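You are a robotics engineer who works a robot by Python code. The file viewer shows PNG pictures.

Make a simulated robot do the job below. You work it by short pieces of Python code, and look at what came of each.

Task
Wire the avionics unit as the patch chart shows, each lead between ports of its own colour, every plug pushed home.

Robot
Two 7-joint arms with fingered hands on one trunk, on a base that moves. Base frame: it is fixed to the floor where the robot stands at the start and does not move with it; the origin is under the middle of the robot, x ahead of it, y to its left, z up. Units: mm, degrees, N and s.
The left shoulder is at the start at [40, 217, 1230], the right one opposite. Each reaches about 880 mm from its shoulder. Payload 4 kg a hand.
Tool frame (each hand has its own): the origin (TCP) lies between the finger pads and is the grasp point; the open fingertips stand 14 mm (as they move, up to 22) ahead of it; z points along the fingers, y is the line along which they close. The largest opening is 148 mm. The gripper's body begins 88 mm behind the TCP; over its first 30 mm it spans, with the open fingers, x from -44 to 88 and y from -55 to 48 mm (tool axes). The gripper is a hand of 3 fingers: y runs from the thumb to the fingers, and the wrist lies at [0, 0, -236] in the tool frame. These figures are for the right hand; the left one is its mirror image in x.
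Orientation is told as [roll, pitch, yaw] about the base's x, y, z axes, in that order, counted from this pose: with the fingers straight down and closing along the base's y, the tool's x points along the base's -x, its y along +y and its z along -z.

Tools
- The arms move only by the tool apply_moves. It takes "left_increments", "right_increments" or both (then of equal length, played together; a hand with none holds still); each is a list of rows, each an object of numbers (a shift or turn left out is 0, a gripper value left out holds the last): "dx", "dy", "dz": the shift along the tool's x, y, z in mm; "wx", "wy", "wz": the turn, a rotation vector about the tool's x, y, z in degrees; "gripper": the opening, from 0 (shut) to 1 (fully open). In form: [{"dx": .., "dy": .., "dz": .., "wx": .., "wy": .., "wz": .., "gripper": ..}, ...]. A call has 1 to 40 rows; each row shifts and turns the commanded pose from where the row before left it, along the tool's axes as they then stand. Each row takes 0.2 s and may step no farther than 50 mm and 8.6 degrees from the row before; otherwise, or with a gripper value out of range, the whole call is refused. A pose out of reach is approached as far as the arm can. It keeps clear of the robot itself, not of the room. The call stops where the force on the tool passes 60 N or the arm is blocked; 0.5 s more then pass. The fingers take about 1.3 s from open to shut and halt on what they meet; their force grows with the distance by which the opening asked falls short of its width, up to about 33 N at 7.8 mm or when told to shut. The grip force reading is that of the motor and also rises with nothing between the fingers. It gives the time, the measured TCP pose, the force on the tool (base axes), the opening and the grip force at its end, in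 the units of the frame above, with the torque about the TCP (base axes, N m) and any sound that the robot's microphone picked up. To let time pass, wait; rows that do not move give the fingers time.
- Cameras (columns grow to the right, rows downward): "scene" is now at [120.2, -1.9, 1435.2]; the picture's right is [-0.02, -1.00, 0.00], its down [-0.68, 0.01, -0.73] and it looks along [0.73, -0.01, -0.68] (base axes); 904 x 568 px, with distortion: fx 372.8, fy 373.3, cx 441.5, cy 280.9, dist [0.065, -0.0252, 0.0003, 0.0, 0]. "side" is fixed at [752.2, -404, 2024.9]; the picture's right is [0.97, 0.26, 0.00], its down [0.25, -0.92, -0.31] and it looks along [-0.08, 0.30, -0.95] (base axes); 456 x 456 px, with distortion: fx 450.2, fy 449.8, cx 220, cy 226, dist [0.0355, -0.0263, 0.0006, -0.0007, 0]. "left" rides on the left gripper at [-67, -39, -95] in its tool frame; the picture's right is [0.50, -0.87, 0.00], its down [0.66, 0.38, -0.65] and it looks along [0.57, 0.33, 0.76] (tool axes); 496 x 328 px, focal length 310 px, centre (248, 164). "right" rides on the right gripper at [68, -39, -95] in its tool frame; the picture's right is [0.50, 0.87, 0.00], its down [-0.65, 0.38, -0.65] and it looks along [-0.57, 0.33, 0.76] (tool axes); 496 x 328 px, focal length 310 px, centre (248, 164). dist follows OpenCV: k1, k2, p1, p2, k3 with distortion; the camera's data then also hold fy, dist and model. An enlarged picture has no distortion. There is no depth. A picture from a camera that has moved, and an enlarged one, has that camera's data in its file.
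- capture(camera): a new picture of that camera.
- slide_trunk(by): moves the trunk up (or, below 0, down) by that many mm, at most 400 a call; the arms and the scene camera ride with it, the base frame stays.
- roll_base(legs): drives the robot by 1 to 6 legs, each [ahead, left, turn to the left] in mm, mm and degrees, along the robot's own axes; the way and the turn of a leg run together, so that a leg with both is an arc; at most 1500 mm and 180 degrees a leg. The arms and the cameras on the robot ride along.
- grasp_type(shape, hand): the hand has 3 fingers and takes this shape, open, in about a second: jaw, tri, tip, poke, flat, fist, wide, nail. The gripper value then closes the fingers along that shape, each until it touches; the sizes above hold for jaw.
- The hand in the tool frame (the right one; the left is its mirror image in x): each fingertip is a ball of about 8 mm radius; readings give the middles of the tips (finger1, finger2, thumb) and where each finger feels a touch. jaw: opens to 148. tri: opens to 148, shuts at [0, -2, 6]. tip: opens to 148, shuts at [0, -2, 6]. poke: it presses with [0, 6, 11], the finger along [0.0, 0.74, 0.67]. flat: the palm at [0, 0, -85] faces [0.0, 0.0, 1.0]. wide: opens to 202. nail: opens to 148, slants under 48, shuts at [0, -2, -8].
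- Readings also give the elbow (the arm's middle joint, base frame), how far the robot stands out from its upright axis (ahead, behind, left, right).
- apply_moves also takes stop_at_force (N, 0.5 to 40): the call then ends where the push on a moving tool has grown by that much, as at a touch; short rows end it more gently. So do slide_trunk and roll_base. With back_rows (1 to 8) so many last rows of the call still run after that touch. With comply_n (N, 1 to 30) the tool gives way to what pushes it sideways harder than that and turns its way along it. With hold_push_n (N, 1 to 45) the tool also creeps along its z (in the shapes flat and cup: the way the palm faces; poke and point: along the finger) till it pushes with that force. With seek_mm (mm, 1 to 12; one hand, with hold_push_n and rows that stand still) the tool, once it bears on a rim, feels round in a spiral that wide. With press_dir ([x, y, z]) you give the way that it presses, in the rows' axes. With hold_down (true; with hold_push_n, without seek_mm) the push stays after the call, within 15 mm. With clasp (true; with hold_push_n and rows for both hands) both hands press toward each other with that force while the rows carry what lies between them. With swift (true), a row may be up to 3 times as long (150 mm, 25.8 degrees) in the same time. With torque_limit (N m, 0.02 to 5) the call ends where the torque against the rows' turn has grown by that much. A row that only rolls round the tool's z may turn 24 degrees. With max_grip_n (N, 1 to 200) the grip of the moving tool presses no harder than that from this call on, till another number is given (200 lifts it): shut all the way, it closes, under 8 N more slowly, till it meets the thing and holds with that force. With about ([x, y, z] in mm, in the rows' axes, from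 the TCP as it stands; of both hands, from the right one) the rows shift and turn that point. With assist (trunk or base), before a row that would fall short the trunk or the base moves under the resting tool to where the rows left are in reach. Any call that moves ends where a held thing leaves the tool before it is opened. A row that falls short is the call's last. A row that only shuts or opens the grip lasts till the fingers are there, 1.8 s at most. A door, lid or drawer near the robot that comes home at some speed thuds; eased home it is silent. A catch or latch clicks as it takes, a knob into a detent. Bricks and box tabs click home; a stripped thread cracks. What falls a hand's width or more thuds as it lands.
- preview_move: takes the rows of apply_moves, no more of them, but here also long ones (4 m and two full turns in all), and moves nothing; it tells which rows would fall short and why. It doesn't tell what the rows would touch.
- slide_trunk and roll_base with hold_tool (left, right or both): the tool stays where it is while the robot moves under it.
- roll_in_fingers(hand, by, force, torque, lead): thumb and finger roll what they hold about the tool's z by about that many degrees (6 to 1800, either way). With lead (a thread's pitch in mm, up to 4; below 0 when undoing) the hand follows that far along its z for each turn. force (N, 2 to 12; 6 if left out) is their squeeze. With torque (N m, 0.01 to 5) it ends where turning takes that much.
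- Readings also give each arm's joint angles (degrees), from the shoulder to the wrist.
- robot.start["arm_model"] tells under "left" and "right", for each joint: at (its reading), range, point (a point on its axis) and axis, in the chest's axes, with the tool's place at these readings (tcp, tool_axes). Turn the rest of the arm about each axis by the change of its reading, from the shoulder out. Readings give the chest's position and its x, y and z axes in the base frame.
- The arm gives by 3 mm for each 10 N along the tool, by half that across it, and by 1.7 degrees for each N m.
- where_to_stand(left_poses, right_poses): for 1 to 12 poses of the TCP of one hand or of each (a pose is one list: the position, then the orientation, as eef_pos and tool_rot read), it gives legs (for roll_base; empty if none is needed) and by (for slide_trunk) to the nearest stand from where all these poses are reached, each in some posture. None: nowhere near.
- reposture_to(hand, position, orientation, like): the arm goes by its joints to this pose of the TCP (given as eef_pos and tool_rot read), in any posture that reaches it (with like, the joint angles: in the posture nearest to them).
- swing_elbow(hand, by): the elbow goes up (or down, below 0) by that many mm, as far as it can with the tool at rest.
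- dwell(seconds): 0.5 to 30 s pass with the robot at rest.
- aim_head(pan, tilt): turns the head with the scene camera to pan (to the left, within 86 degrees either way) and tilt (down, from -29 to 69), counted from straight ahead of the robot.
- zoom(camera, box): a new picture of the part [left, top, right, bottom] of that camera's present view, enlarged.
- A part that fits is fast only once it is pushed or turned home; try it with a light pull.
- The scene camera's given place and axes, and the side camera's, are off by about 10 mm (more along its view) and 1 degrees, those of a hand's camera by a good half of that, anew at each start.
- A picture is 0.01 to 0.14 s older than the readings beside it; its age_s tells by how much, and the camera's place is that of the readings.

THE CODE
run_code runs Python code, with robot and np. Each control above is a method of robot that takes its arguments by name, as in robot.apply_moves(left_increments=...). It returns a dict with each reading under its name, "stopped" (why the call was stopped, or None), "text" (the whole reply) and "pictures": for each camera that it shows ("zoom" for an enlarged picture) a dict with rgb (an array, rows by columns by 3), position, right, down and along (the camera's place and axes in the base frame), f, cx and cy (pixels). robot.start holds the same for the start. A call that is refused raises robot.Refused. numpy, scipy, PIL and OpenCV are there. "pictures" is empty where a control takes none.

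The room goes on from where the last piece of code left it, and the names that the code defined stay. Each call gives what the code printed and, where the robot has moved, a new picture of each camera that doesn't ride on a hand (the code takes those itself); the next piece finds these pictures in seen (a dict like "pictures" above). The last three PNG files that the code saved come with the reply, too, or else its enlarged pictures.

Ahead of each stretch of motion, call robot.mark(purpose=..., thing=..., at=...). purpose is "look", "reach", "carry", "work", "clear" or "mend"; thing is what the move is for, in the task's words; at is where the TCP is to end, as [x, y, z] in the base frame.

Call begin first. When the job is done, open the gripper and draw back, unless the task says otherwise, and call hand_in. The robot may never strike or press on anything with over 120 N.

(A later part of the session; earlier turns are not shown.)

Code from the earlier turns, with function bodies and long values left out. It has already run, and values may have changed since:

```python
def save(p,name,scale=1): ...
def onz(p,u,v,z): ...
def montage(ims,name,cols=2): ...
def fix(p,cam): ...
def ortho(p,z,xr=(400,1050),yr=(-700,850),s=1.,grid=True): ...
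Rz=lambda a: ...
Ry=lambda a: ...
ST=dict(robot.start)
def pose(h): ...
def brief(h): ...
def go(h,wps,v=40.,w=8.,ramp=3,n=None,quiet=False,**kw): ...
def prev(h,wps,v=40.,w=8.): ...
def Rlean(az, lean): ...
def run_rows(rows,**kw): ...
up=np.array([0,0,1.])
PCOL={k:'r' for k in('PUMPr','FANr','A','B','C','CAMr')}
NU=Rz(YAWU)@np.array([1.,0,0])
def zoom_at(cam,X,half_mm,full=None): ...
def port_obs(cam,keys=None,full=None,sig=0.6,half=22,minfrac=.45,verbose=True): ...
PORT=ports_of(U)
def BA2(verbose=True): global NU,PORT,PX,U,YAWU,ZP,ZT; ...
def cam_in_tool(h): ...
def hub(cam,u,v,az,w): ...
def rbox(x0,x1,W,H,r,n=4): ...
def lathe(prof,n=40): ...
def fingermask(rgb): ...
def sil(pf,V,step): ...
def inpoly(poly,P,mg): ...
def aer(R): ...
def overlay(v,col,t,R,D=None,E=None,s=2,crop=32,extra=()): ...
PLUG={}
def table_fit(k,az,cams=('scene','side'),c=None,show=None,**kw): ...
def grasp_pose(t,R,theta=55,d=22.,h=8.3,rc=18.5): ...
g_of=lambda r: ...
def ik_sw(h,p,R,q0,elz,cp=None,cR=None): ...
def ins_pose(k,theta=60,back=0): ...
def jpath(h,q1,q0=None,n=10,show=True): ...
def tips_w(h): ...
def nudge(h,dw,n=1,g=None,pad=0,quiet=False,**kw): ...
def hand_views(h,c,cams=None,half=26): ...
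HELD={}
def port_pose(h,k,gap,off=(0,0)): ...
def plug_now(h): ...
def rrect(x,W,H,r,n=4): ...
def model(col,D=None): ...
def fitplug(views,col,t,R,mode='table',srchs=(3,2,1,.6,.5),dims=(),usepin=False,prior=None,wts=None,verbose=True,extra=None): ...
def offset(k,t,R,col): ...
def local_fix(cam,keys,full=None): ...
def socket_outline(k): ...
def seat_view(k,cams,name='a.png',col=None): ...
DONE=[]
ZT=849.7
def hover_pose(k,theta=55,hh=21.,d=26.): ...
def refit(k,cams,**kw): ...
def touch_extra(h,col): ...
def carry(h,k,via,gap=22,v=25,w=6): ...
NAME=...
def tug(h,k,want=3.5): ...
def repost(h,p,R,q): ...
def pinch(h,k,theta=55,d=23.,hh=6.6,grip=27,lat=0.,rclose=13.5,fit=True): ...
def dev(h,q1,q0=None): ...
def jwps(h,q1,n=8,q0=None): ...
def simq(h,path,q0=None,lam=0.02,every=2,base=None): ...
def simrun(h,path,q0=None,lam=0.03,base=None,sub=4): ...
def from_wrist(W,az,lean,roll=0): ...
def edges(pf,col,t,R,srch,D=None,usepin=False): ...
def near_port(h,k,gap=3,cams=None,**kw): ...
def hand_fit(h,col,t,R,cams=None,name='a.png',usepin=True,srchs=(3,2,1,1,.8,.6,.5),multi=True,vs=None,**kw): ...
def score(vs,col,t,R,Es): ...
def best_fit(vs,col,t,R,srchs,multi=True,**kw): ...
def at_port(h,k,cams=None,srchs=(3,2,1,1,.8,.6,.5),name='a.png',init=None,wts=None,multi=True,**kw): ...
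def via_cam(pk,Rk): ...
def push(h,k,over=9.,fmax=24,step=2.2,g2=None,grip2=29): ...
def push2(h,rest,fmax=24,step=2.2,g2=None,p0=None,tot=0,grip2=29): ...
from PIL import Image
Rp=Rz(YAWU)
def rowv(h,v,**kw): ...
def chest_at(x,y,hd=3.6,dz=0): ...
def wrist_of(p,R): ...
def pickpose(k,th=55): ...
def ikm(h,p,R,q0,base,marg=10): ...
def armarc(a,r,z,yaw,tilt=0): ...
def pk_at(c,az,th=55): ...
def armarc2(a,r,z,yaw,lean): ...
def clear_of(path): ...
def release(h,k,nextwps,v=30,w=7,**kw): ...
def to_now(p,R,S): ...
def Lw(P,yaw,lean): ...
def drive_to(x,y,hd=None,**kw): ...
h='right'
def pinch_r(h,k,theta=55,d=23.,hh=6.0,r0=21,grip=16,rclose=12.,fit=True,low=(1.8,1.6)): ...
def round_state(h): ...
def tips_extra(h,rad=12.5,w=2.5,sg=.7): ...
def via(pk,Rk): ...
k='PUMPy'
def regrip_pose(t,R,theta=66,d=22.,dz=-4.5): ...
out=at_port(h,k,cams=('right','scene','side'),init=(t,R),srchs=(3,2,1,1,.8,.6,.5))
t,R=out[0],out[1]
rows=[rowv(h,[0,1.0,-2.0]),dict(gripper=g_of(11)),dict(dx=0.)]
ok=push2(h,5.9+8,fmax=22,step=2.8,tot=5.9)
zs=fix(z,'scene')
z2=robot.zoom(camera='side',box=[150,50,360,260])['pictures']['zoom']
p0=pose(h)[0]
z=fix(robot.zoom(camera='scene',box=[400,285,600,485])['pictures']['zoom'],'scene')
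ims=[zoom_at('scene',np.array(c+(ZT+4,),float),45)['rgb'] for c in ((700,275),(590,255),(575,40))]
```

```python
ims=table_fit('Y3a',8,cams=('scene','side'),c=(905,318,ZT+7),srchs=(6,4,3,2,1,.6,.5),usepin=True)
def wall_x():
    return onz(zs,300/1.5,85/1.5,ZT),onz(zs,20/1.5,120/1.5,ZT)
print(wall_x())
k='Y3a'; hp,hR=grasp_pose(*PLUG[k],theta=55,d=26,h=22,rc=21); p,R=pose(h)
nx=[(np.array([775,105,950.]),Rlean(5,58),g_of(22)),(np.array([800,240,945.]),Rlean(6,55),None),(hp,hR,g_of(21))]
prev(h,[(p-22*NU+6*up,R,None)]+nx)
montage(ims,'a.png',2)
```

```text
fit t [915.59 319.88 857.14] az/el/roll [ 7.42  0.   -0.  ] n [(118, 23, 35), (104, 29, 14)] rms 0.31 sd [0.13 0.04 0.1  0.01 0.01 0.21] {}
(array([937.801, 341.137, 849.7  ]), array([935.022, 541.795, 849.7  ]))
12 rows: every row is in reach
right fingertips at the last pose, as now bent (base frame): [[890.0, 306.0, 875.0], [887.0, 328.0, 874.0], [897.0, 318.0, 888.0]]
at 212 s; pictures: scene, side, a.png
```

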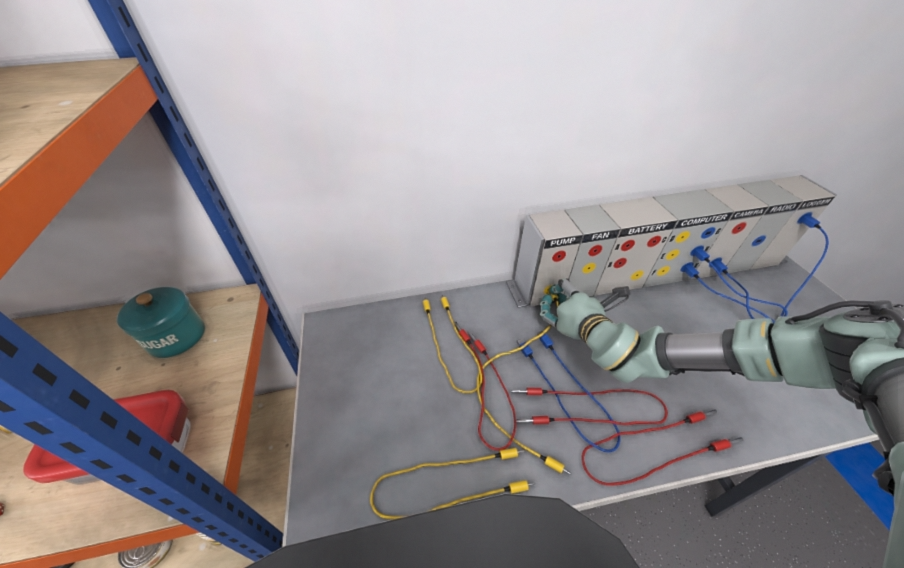

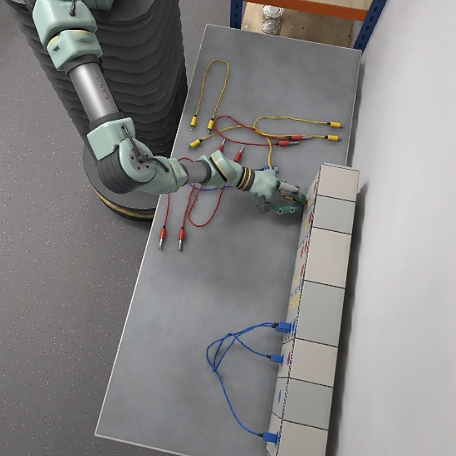

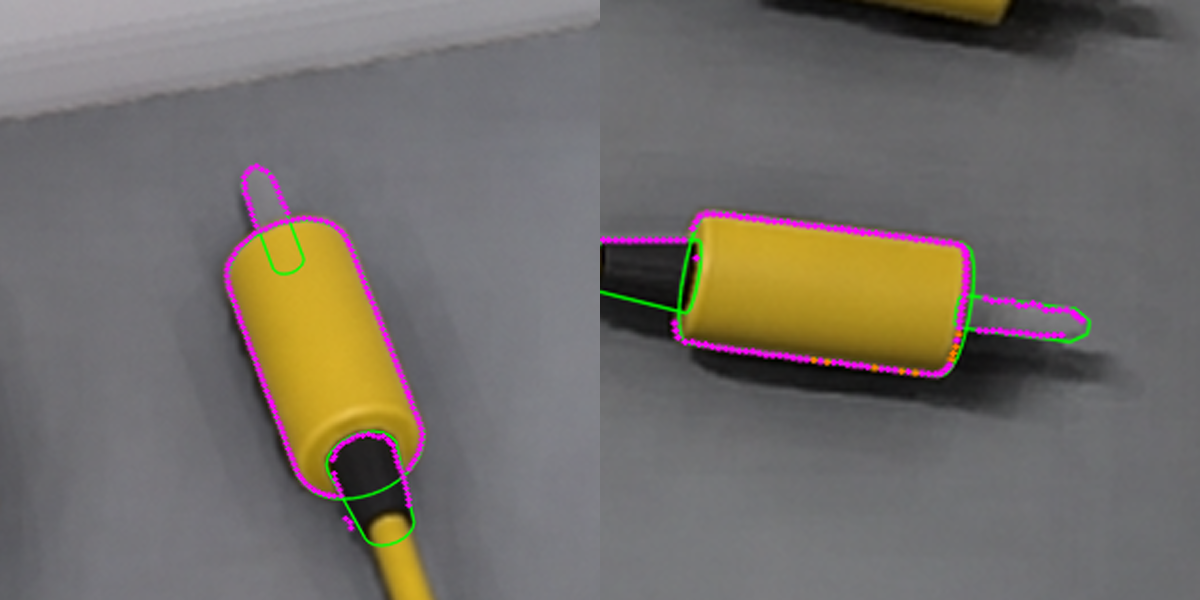

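```python
def let_go(h,k,back=55,rise=25,side=0,look=True):
    p,R=pose(h); release(h,k,[(p-back*NU+rise*up+side*Rp[:,1],R,None)])
    if look:
        t,Rr,vs=seated_fit(k,(h,'side'))
def seated_fit(k,cams,name='b.png'):
    col=PCOL[k]; near=[j for j in sorted(PORT,key=lambda j:np.linalg.norm(PORT[j]-PORT[k])) if j not in DONE][:6]; vs=[]
    for cam in cams:
        mk,full,ob,d=local_fix(cam,near); vs.append(mk(zoom_at(cam,PORT[k]-14*NU,28,full)))
    t,R,D,Es=fitplug(vs,col,PORT[k]-.5*NU,Rp,mode='free',srchs=(2,1,1,.6,.5),prior=[4,1,1,.01,3,3],verbose=False)
    print(k,'front of the body off the face by',round(float(-(t-PORT[k])@NU),1))
    if name: montage([overlay(v,col,PORT[k],Rp,s=2,crop=40) for v in vs],name,len(vs))
    return t,R,vs
let_go(h,'PUMPy',back=55,rise=30,side=10)
robot.mark(purpose='reach',thing='second yellow lead, first plug',at=hp.round().tolist())
go(h,[(np.array([790,220,950.]),Rlean(6,57),g_of(22)),(hp,hR,g_of(21))],v=34,w=6)
ims=refit(k,('right',),usepin=True); montage(ims,'a.png',2)
```

```text
right t 214.9 pos [785.5  87.9 931.6] rpy [-66.3  -0.3  93.5] F [-0.2  0.1  0.3] M [0.   0.02 0.01] open 32.3 gf 0.0
   q [  57.   61. -105.  104.  -15.  -57.  -46.] elbow [ 436.  -98. 1202.] tips [[20.9, 12.6, 6.8], [-21.4, 12.2, 5.7], [-0.3, -23.0, 6.1]] {}
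PUMPy front of the body off the face by 0.5
right t 217.9 pos [890.9 316.3 884.6] rpy [-55.1   0.1  97.5] F [-0.3 -0.4 -0.3] M [ 0.01  0.01 -0.01] open 26.2 gf 0.0
   q [  65.   24. -106.   77.   17.  -56.  -64.] elbow [ 570.   90. 1168.] tips [[18.4, 10.1, 5.8], [-17.9, 9.7, 6.2], [0.1, -21.7, 6.4]] {}
fit t [915.16 318.62 858.  ] az/el/roll [ 7.5 -0.  -0. ] n [(113, 38, 20)] rms 0.34 sd [0.16 0.16 0.25 0.01 0.01 0.12] {}
at 218 s; pictures: scene, side, b.png, a.png
```

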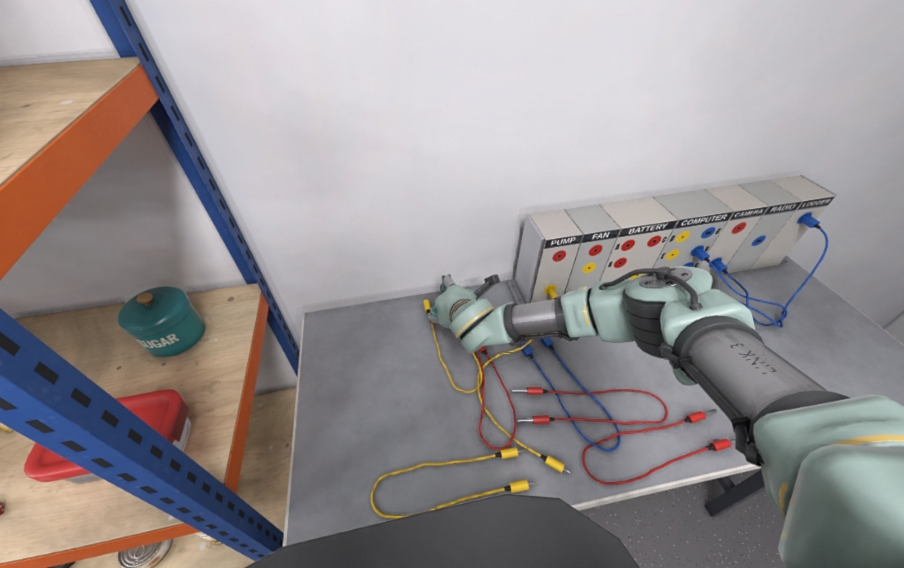

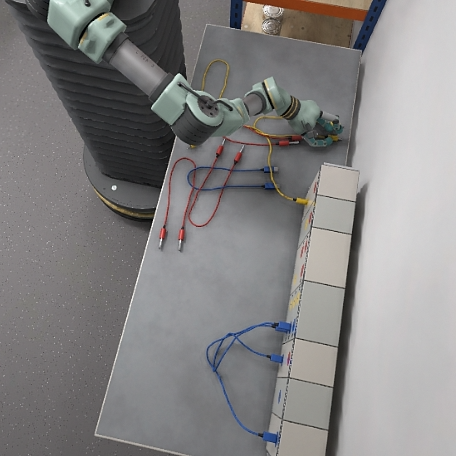

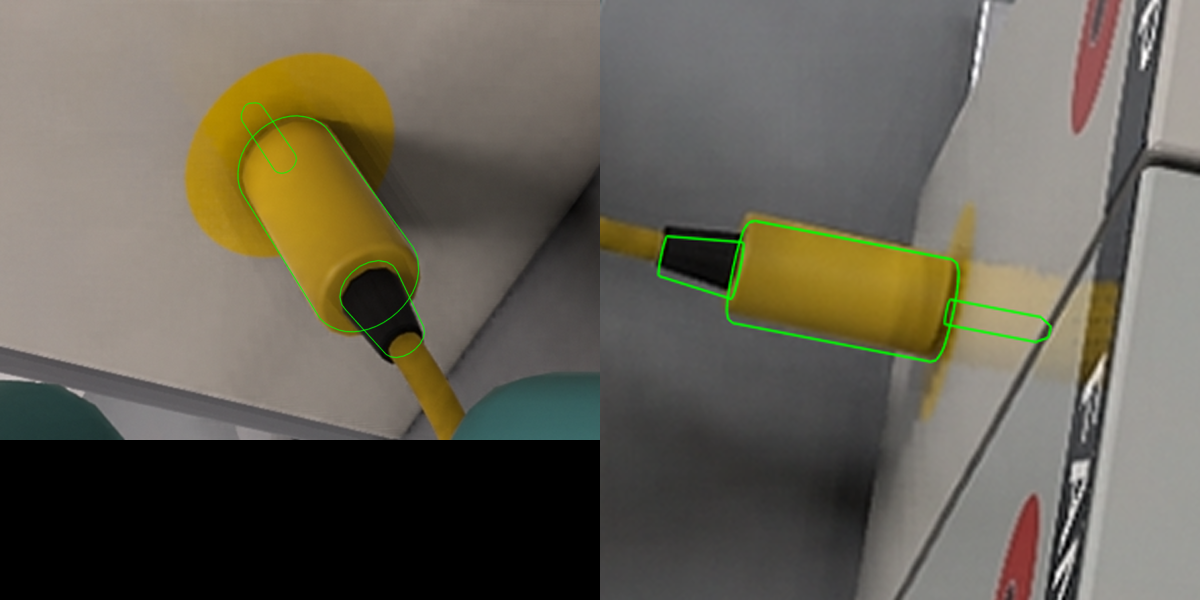

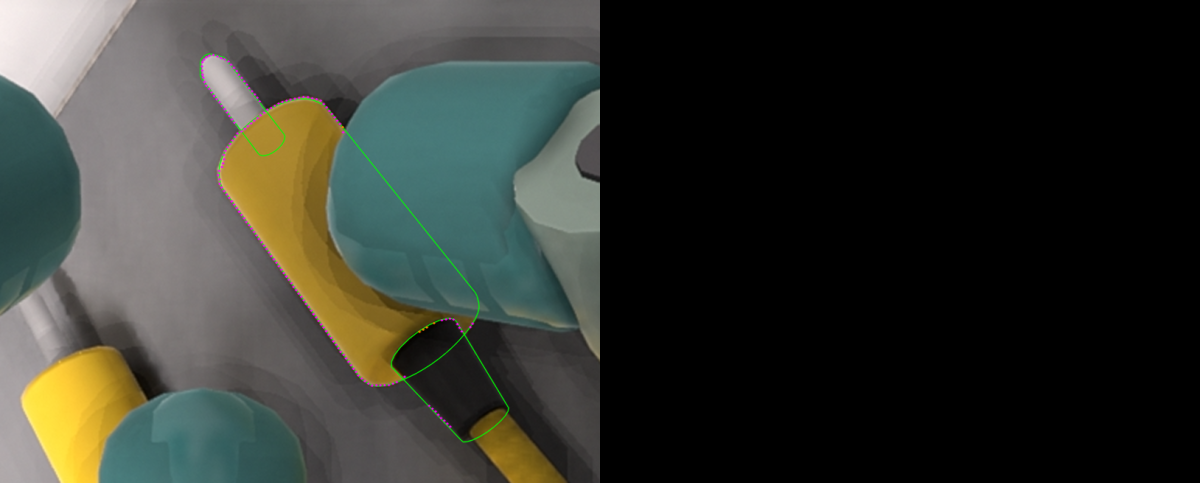

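```python
def refit(k,cams,zsd=.15,**kw):
    t,R=PLUG[k]; t=np.r_[t[:2],ZT+7]
    return table_fit(k,aer(R)[0],cams,c=t-14*Rz(aer(R)[0])[:,0],srchs=(5,4,3,2,1,.6,.5),prior=[20,20,zsd,.01,.01,30],**kw)
ims=refit(k,('right',),usepin=True,zsd=.05)
def pinch_r(h,k,theta=55,d=23.,hh=6.0,r0=21,grip=11,rclose=12.,low=(2.5,2.0),lat=0.):
    col=k[0].lower(); t,R=PLUG[k]; gp,gR=grasp_pose(t,R,theta=theta,d=d,h=hh,rc=r0); gp=gp+lat*R[:,1]
    p,R_=pose(h)
    res=go(h,[(gp+[0,0,min(9,0.5*(p-gp)[2])],gR,None),(gp,gR,None)],v=8,w=3,ramp=2,quiet=True)
    tp=(tips_w(h)-t)@R; print('before closing: tips',tp.round(1).tolist(),'h',(tips_w(h)[:2,2]-ZT).round(1),'F',ST[h+'_wrist_force'],ST.get(h+'_touch'))
    err=gp-pose(h)[0]; err[2]=np.clip(err[2],-2.5,0) if ST[h+'_wrist_force'][2]<3 else 0; print('err',err.round(1))
    if np.linalg.norm(err)<.8: err*=0
    Rt=pose(h)[1]; rw=lambda v,**kw:dict(zip(('dx','dy','dz'),map(float,Rt.T@np.array(v,float))),**kw)
    rows=[rw(err+[0,0,-low[0]],gripper=g_of(17)),rw([0,0,-low[1]],gripper=g_of(rclose)),dict(dx=0.),dict(dx=0.)]
    res=run_rows({h:rows},max_grip_n=grip); brief(h); print('h',(tips_w(h)[:,2]-ZT).round(1)); round_state(h)
    p,Rt=pose(h); HELD[h]=(col,Rt.T@(t+[0,0,1.]-p),Rt.T@R)
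    return hand_fit(h,col,*plug_now(h),cams=(h,),srchs=(4,3,2,1,1,.8,.6,.5),extra=centre_extra(h))
def centre_extra(h,w=2.5,sg=.7):
    T=tips_w(h)
    def ex(t,R):
        l=(T-t)@R; r=np.hypot(l[:,1],l[:,2]); return np.array([r[0]-r[1]])/sg*w
    return ex
out=pinch_r(h,k)
```

```text
fit t [915.89 319.49 856.72] az/el/roll [ 7.27  0.   -0.  ] n [(113, 39, 8)] rms 0.43 sd [0.06 0.04 0.05 0.01 0.01 0.13] {}
before closing: tips [[-22.7, -16.2, 2.8], [-23.8, 19.8, 2.5], [-4.4, 1.4, 26.7]] h [9.8 9.5] F [-0.8, -0.5, 2.5] [[21.5, 14.8, 10.9], [-20.7, 15.8, 11.0], None]
err [ 0.5 -1.5 -1.7]
right t 220.4 pos [894.7 316.3 862.8] rpy [-54.7   0.1  97.2] F [-1.9 -0.3  2.5] M [ 0.    0.   -0.01] open 18.2 gf 10.9
   q [  63.   22. -106.   72.   15.  -52.  -64.] elbow [ 567.  102. 1156.] tips [[11.8, 2.9, 2.6], [-11.4, 3.0, 3.6], [0.0, -8.0, 1.6]] {'right_touch': [[7.2, 3.9, 3.7], [-7.8, 3.9, 3.7], [-0.2, -3.7, 5.2]]}
h [ 9.3  8.6 18.7]
t 220.4 theta 50.1 fingers above axis [2.9 2.2] radius 11.9 normals deg [18. 12.] open 18.2 gf 10.9
fit t [915.62 318.47 856.83] az/el/roll [6.8 0.6 0. ] n [(70, 36, 22)] scores [88, 87, 24, 86, 86]
tips in plug frame [[-20.5, -11.5, 2.3], [-19.9, 11.7, 1.6], [-15.0, 0.4, 11.7]] theta 54.1
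at 220 s; pictures: scene, side, a.png
```

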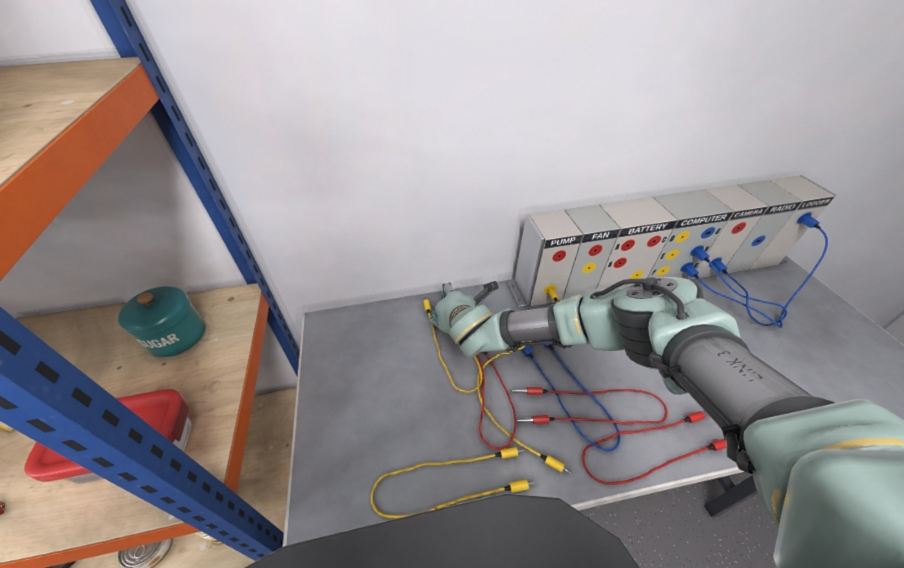

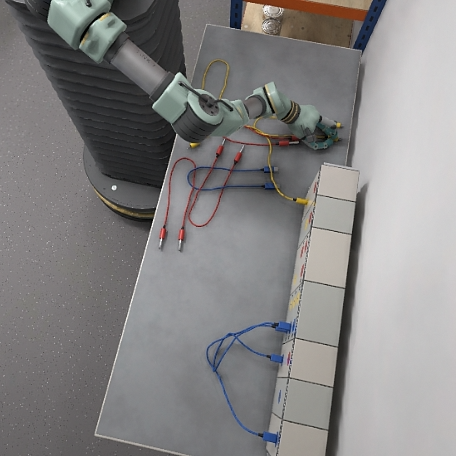

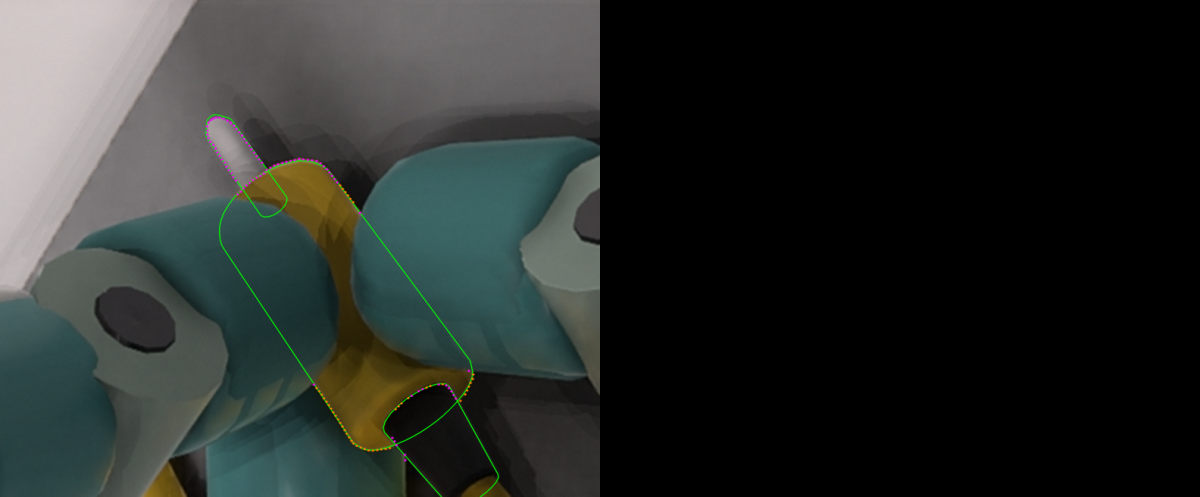

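```python
p,R=pose(h); k='FANy'
def via(pk,Rk): return [(p+[-8,0,40],R,None),(np.array([850,285,995.]),Rlean(0,56),None),(np.array([795,160,1010.]),Rlean(-5,56),None),(np.array([792,40,978.]),Rlean(0,56),None),(pk-14*NU+3*up+[0,4,0],Rk,None)]
res=carry(h,k,via,gap=12,v=28,w=6.5)
if res is not None:
    round_state(h); out=at_port(h,k)
```

```text
right t 224.9 pos [826.3  -1.5 955.5] rpy [-54.3   0.   94.1] F [0.4 0.2 0.4] M [ 0.01 -0.03 -0.02] open 18.2 gf 11.4
   q [  70.   66. -108.   93.    6.  -28.  -75.] elbow [ 431. -118. 1257.] tips [[11.8, 2.9, 2.6], [-11.4, 3.0, 3.6], [-0.8, -7.5, 0.9]] {'right_touch': [[5.5, 4.2, 3.8], [-7.0, 5.6, 4.4], [0.7, -1.6, 4.6]]}
t 224.9 theta 57.9 fingers above axis [2.  1.3] radius 11.7 normals deg [15. 31.] open 18.2 gf 11.4
right [('FANy', 0.96), ('FANr', 1.0), ('PUMPr', 0.38)] [-1.21  0.43  0.59  0.02 -0.01 -0.1 ]
side [('FANy', 0.54), ('FANr', 0.6), ('B', 0.78), ('A', 0.81), ('PUMPr', 0.54), ('C', 0.78)] [ 0.    0.01 -0.01 -0.   -0.    0.  ]
fit t [848.39  -2.67 950.34] az/el/roll [-5.2 15.8  1.3] n [(49, 53, 57), (44, 21, 26)] scores [188, 184, 187, 185, 184]
tips in plug frame [[-18.7, -12.2, 6.9], [-21.8, 10.8, 6.5], [-13.6, 1.1, 15.0]] theta 37.8
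FANy tip (gap,left,up) [11.84 -5.84  3.59] yaw/pitch/roll [-8.8 15.8  1.3]
at 227 s; pictures: scene, side, a.png
```

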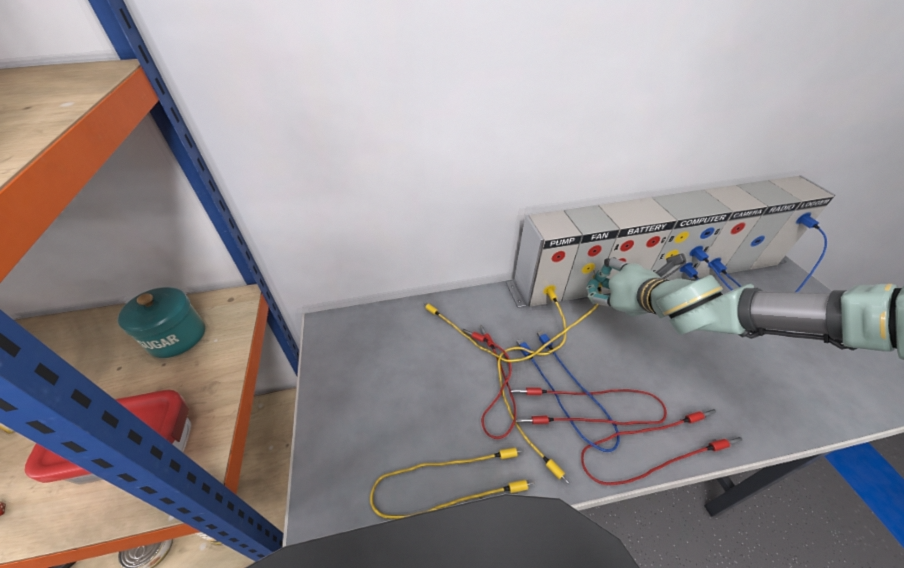

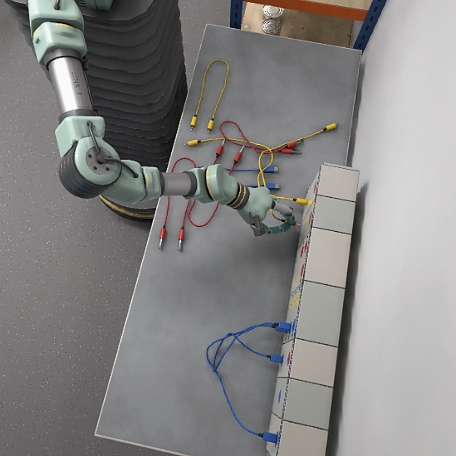

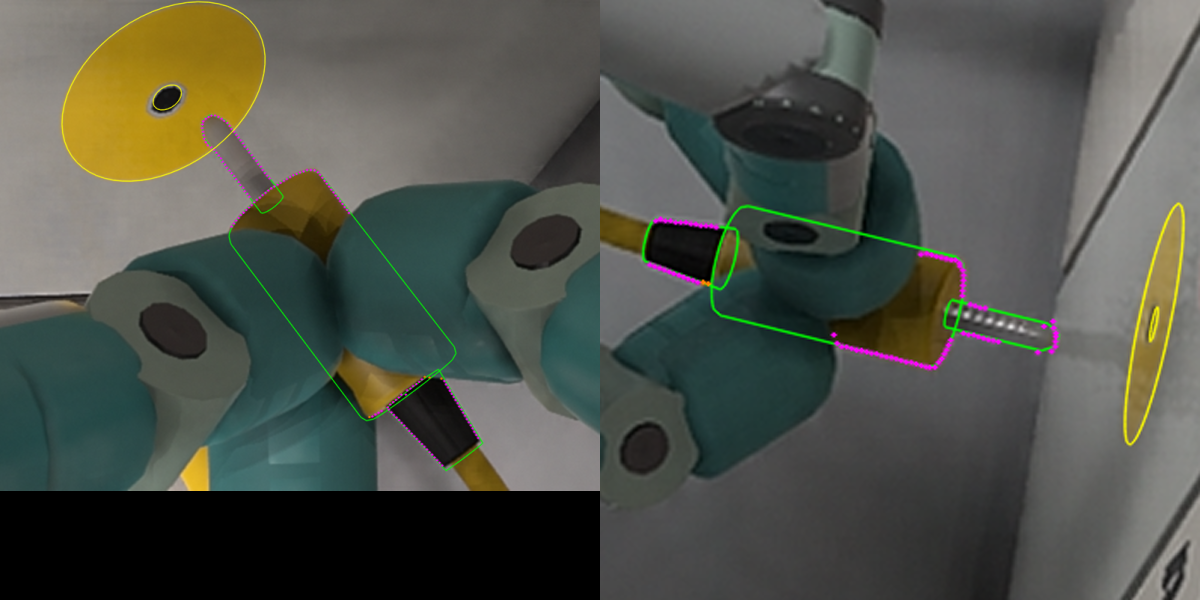

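```python
r=robot.capture(camera='right'); print([kk for kk in r if kk!='pictures'][:12])
out=at_port(h,k,multi=False,srchs=(3,2,1,1,.8,.6,.5))
```

```text
['stopped', 'text', 'taken']
right [('FANy', 0.94), ('FANr', 1.0), ('PUMPr', 0.38)] [-1.08  0.38  0.11  0.01 -0.01 -0.04]
side [('FANy', 0.51), ('FANr', 0.6), ('B', 0.76), ('A', 0.79), ('PUMPr', 0.54), ('C', 0.78)] [ 0.    0.01 -0.01 -0.   -0.    0.  ]
fit t [848.4   -2.77 950.27] az/el/roll [-5.5 16.1  1.4] n [(50, 53, 57), (44, 20, 25)] scores [198]
tips in plug frame [[-18.6, -12.2, 7.1], [-21.8, 10.8, 6.7], [-13.6, 1.2, 15.1]] theta 37.4
FANy tip (gap,left,up) [11.87 -6.02  3.59] yaw/pitch/roll [-9.2 16.1  1.4]
at 227 s; pictures: a.png
```

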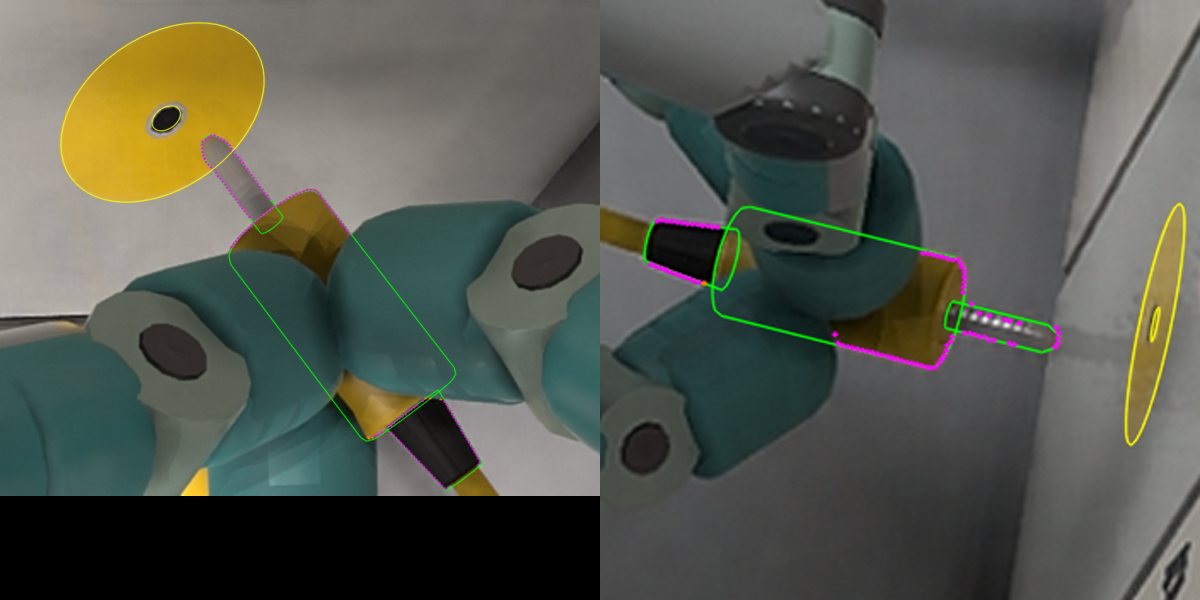

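```python
pk,Rk=port_pose(h,k,3.5); 
go(h,[(pk,Rk,None)],v=8,w=3.5,ramp=2)
out=at_port(h,k,multi=False,srchs=(3,2,1,1,.8,.6,.5))
```

```text
STOP: stopped in row 7 (right hand): the held thing left the tool; the commanded pose is now the measured one ['heard: thud', 'stopped in row 7 (right hand): the held thing left the tool; the commanded pose is now the measured one']
right t 229.2 pos [836.3   1.4 959.5] rpy [-38.   -0.2 103. ] F [-1.2 -0.9 -0.6] M [-0.03  0.01  0.01] open 9.5 gf 10.7
   q [ 101.   55. -147.   83.   71.   -9. -134.] elbow [ 494.  -77. 1344.] tips [[6.4, 2.4, 3.8], [-6.7, 2.9, 2.8], [0.2, -8.2, 4.0]] {}
right [('FANy', 1.0), ('FANr', 1.0), ('PUMPr', 0.42)] [-0.47 -0.18  0.82  0.05 -0.01 -0.04]
side [('FANy', 0.4), ('FANr', 0.67), ('B', 0.64), ('A', 0.69), ('PUMPr', 0.65), ('C', 0.79)] [ 0.    0.01 -0.01 -0.    0.    0.  ]
no edges
no fit
tips in plug frame [[-18.3, -6.7, 6.6], [-21.4, 6.0, 7.3], [-11.0, 0.6, 13.1]] theta 37.4
FANy tip (gap,left,up) [ 3.18  1.44 -2.15] yaw/pitch/roll [ 0.1 -0.  -1.1]
at 229 s; pictures: scene, side, 1134_zoom.png, 1135_zoom.png, 1136_zoom.png
```

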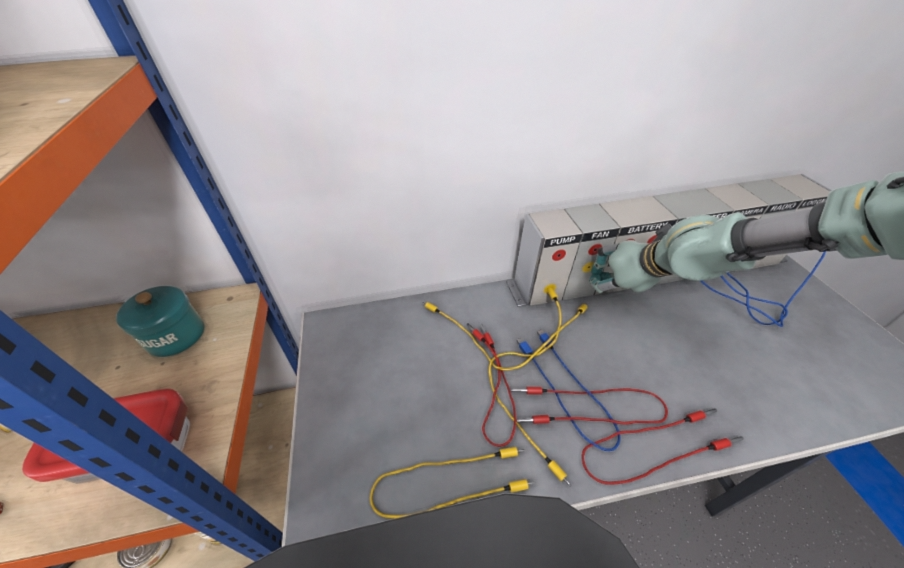

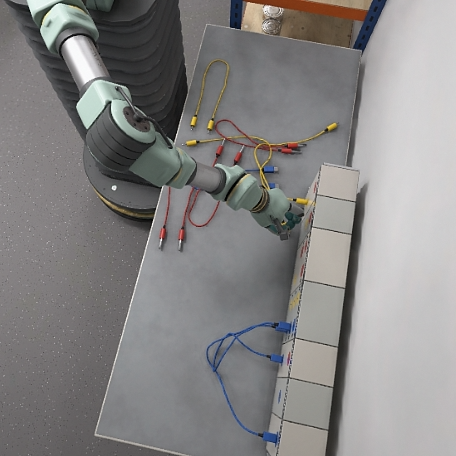

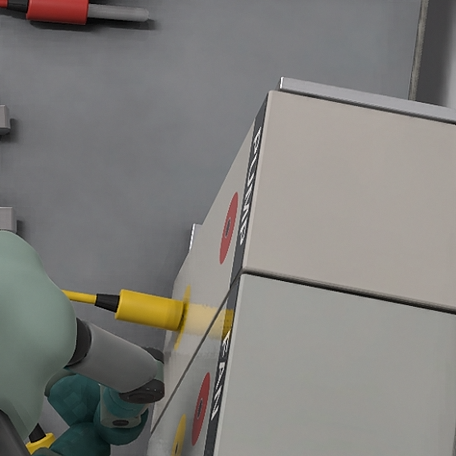

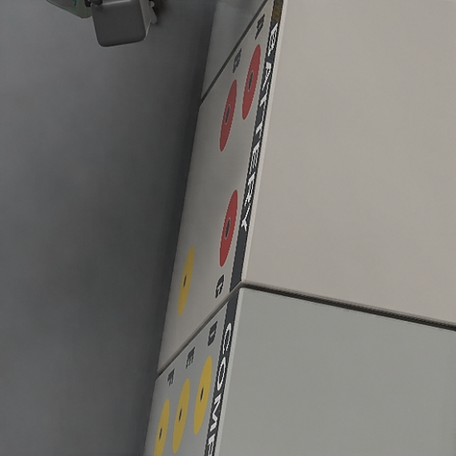

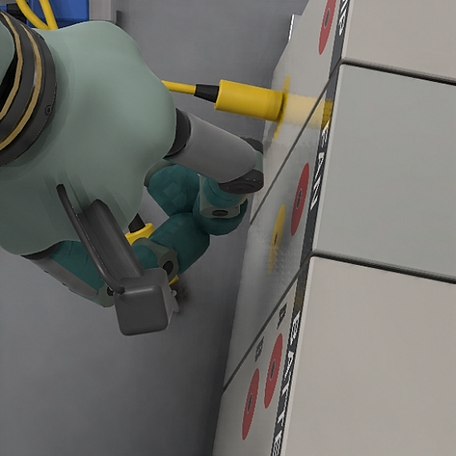

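```python
sv=fix(seen['scene'],'scene'); c=onz(sv,583,310,ZT+7); print(c)
ims=table_fit('Y3a',-50,cams=('scene',),c=c,srchs=(6,4,3,2,1,.6,.5),usepin=True,prior=[20,20,.05,.01,.01,30]); montage(ims,'b.png',2)
z=fix(robot.zoom(camera='scene',box=[410,270,650,500])['pictures']['zoom'],'scene'); 
Image.fromarray(ortho(z,ZT+4,(470,940),(-60,400),s=2.2)).save('a.png')
```

```text
[830.855   9.951 856.7  ]
fit t [841.17   1.83 856.7 ] az/el/roll [-51.53  -0.    -0.  ] n [(91, 0, 1)] rms 0.36 sd [0.16 0.07 0.05 0.01 0.01 0.6 ] {}
at 229 s; pictures: b.png, a.png
```

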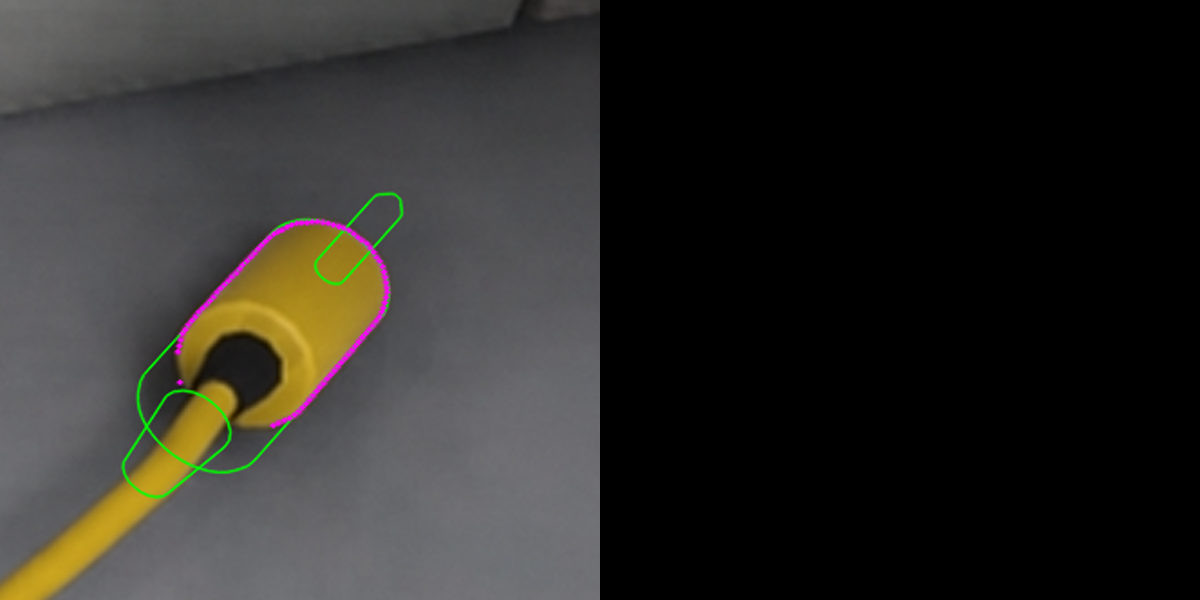

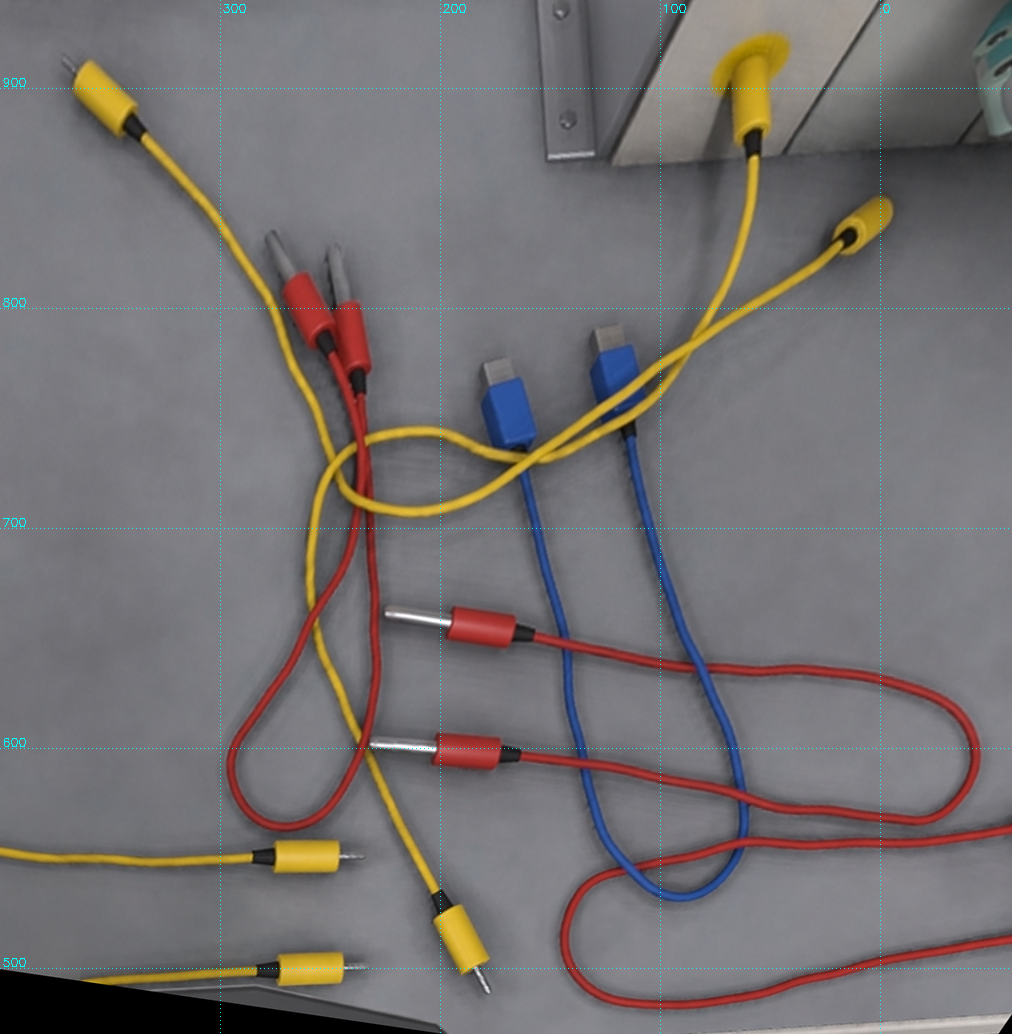

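```python
def tilt_fit(k,az,el,c,cams,name='a.png',**kw):
    col=k[0].lower(); R0=Rz(az)@Ry(-el); t0=np.array(c,float)+14*R0[:,0]
    vs=[fix(zoom_at(cam,np.array(c,float),25),cam) for cam in cams]
    def ex(t,R):
        low=min(t[2]-7*np.sqrt(1-R[2,0]**2),(t-28*R[:,0])[2]-7*np.sqrt(1-R[2,0]**2)); return np.array([(low-ZT)/.3*2])
    t,R,D,Es=fitplug(vs,col,t0,R0,mode='free',srchs=(6,4,3,2,1,.6,.5),prior=[20,20,10,.01,20,30],extra=ex,usepin=True,**kw); PLUG[k]=(t,R)
    if Es and name: montage([overlay(v,col,t,R,D,E[0],s=2) for v,E in zip(vs,Es)],name,2)
    return t,R
t,R=tilt_fit('Y3a',-55,-22,(826,13,ZT+12),('scene',)); print(aer(R))
```

```text
fit t [840.43   3.   856.21] az/el/roll [-46.13 -21.47   3.29] n [(103, 0, 29)] rms 0.23 sd [0.23 0.08 0.11 0.01 0.47 0.3 ] {}
[-46.127 -21.469   3.292]
at 229 s; pictures: a.png
```

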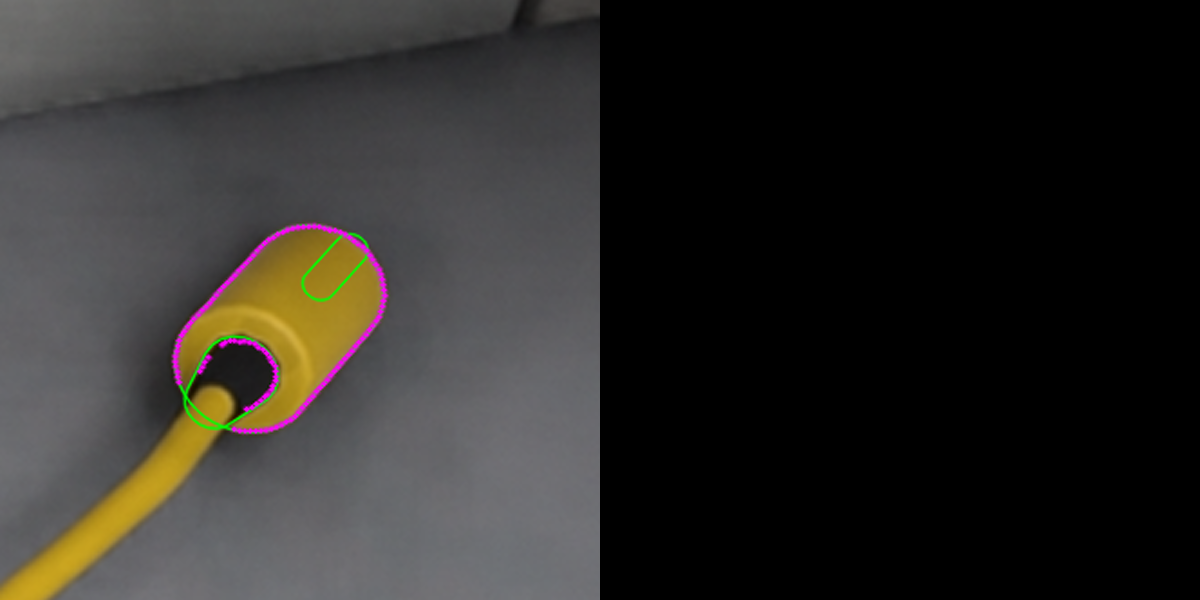

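```python
k='Y3a'; t,R=PLUG[k]
def grasp_at(Pc,az,theta,rc): 
    Rt=Rlean(az,theta); return np.array(Pc,float)-Rt@np.array([0,rc/2,6]),Rt
Pc=t-22.5*R[:,0]; Pc[2]=ZT+33; Pc[:2]-=2*Rz(-32)[:2,0]
hp,hR=grasp_at(Pc,-32,44,21); p,R0_=pose(h)
wps=[(p+[-18,3,-8],Rlean(0,42),g_of(21)),(hp,hR,None)]
tx=prev(h,wps,16,5)
if 'every row' in tx:
    robot.mark(purpose='mend',thing='yellow plug that slipped out: pick it up again',at=(hp-[0,0,24]).round().tolist())
    go(h,wps,v=16,w=5)
    t,R=tilt_fit(k,-46,-15,t-14*R[:,0],('right',))
```

```text
12 rows: every row is in reach
right fingertips at the last pose, as now bent (base frame): [[824.0, 12.0, 892.0], [830.0, 22.0, 892.0], [834.0, 13.0, 899.0]]
right t 232.3 pos [828.4  15.9 896.3] rpy [-43.9   0.   57.9] F [ 0.2 -0.7  0.7] M [-0.02  0.02  0.03] open 25.2 gf 0.1
   q [  69.   50. -106.   88.   44.  -71.  -53.] elbow [ 509.  -49. 1218.] tips [[17.7, 10.1, 6.2], [-17.7, 10.9, 6.2], [0.6, -20.6, 6.1]] {}
fit t [840.59   4.06 856.41] az/el/roll [-48.07 -19.5   -0.61] n [(100, 28, 33)] rms 0.36 sd [0.11 0.14 0.2  0.01 0.8  0.55] {}
at 232 s; pictures: scene, side, a.png
```

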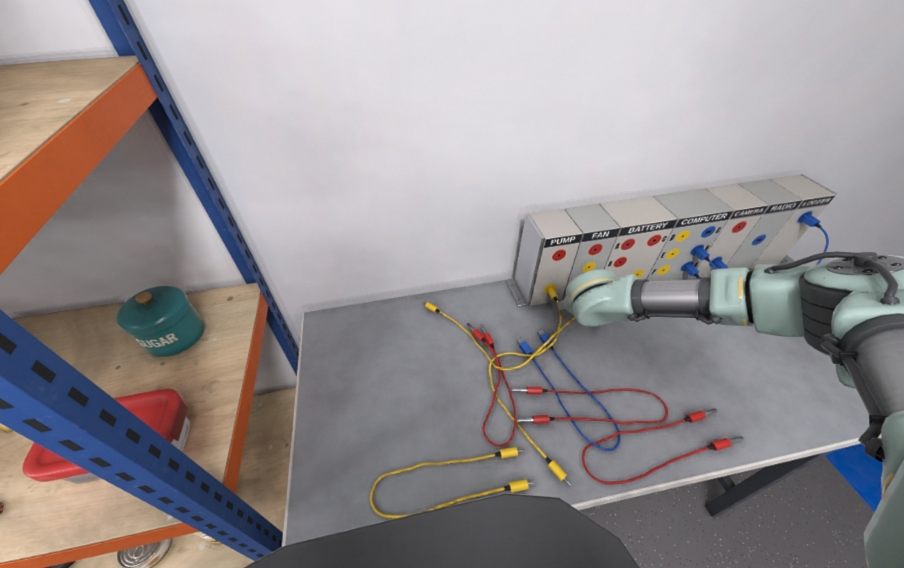

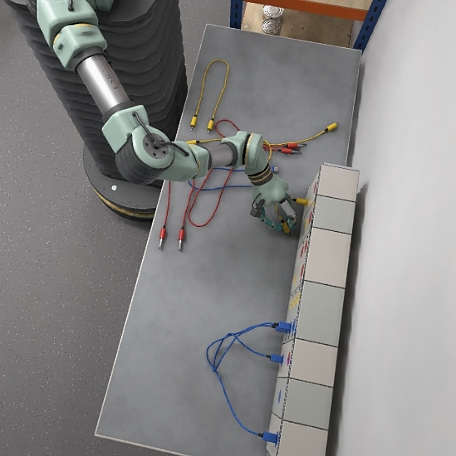

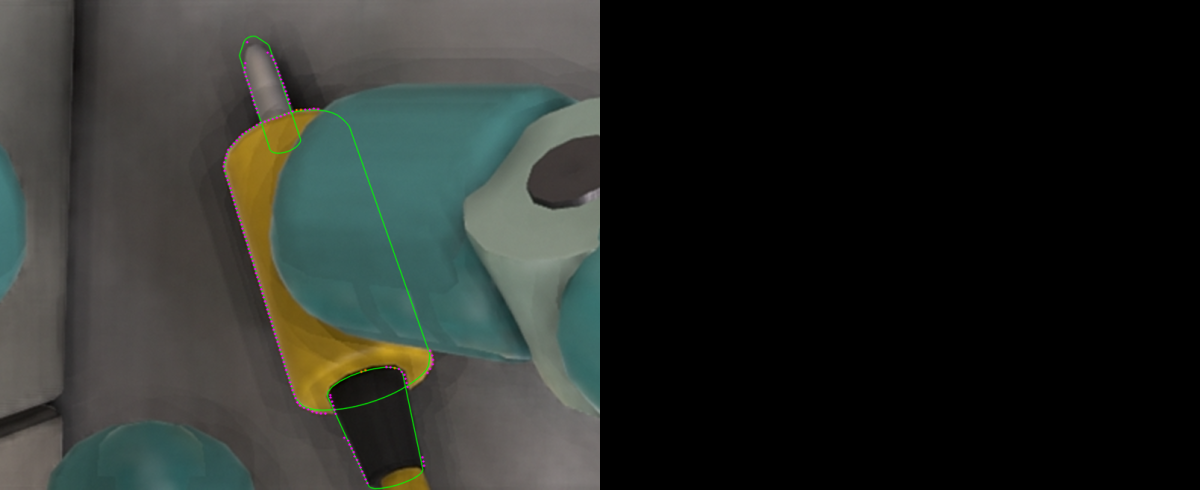

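```python
Pc=t-24.5*R[:,0]; Pc[2]=ZT+8.5
gp,gR=grasp_at(Pc,-36,44,21)
go(h,[(gp+[0,0,9],gR,None),(gp,gR,None)],v=8,w=3,ramp=2)
t,R=tilt_fit(k,aer(R)[0],-15,t-14*R[:,0],('right',))
print('tips',((tips_w(h)-t)@R).round(1).tolist(),'h',(tips_w(h)[:,2]-ZT).round(1))
```

```text
right t 233.9 pos [827.1  19.7 875.4] rpy [-43.7  -1.   54. ] F [-0.8 -1.1  8.8] M [ 0.58 -0.01  0.08] open 25.1 gf 0.1
   q [  66.   46. -105.   83.   44.  -72.  -49.] elbow [ 514.  -33. 1204.] tips [[17.7, 10.1, 6.2], [-17.8, 8.1, 5.9], [0.6, -20.6, 6.1]] {}
fit t [838.64   0.73 856.81] az/el/roll [-56.53  -5.5   -1.51] n [(148, 40, 18)] rms 0.38 sd [0.11 0.12 0.14 0.01 0.66 0.52] {}
tips [[-19.4, -16.7, 4.5], [-30.9, 16.9, 6.6], [-6.7, 6.1, 28.1]] h [13.9 16.2 35.5]
at 234 s; pictures: scene, side, a.png
```

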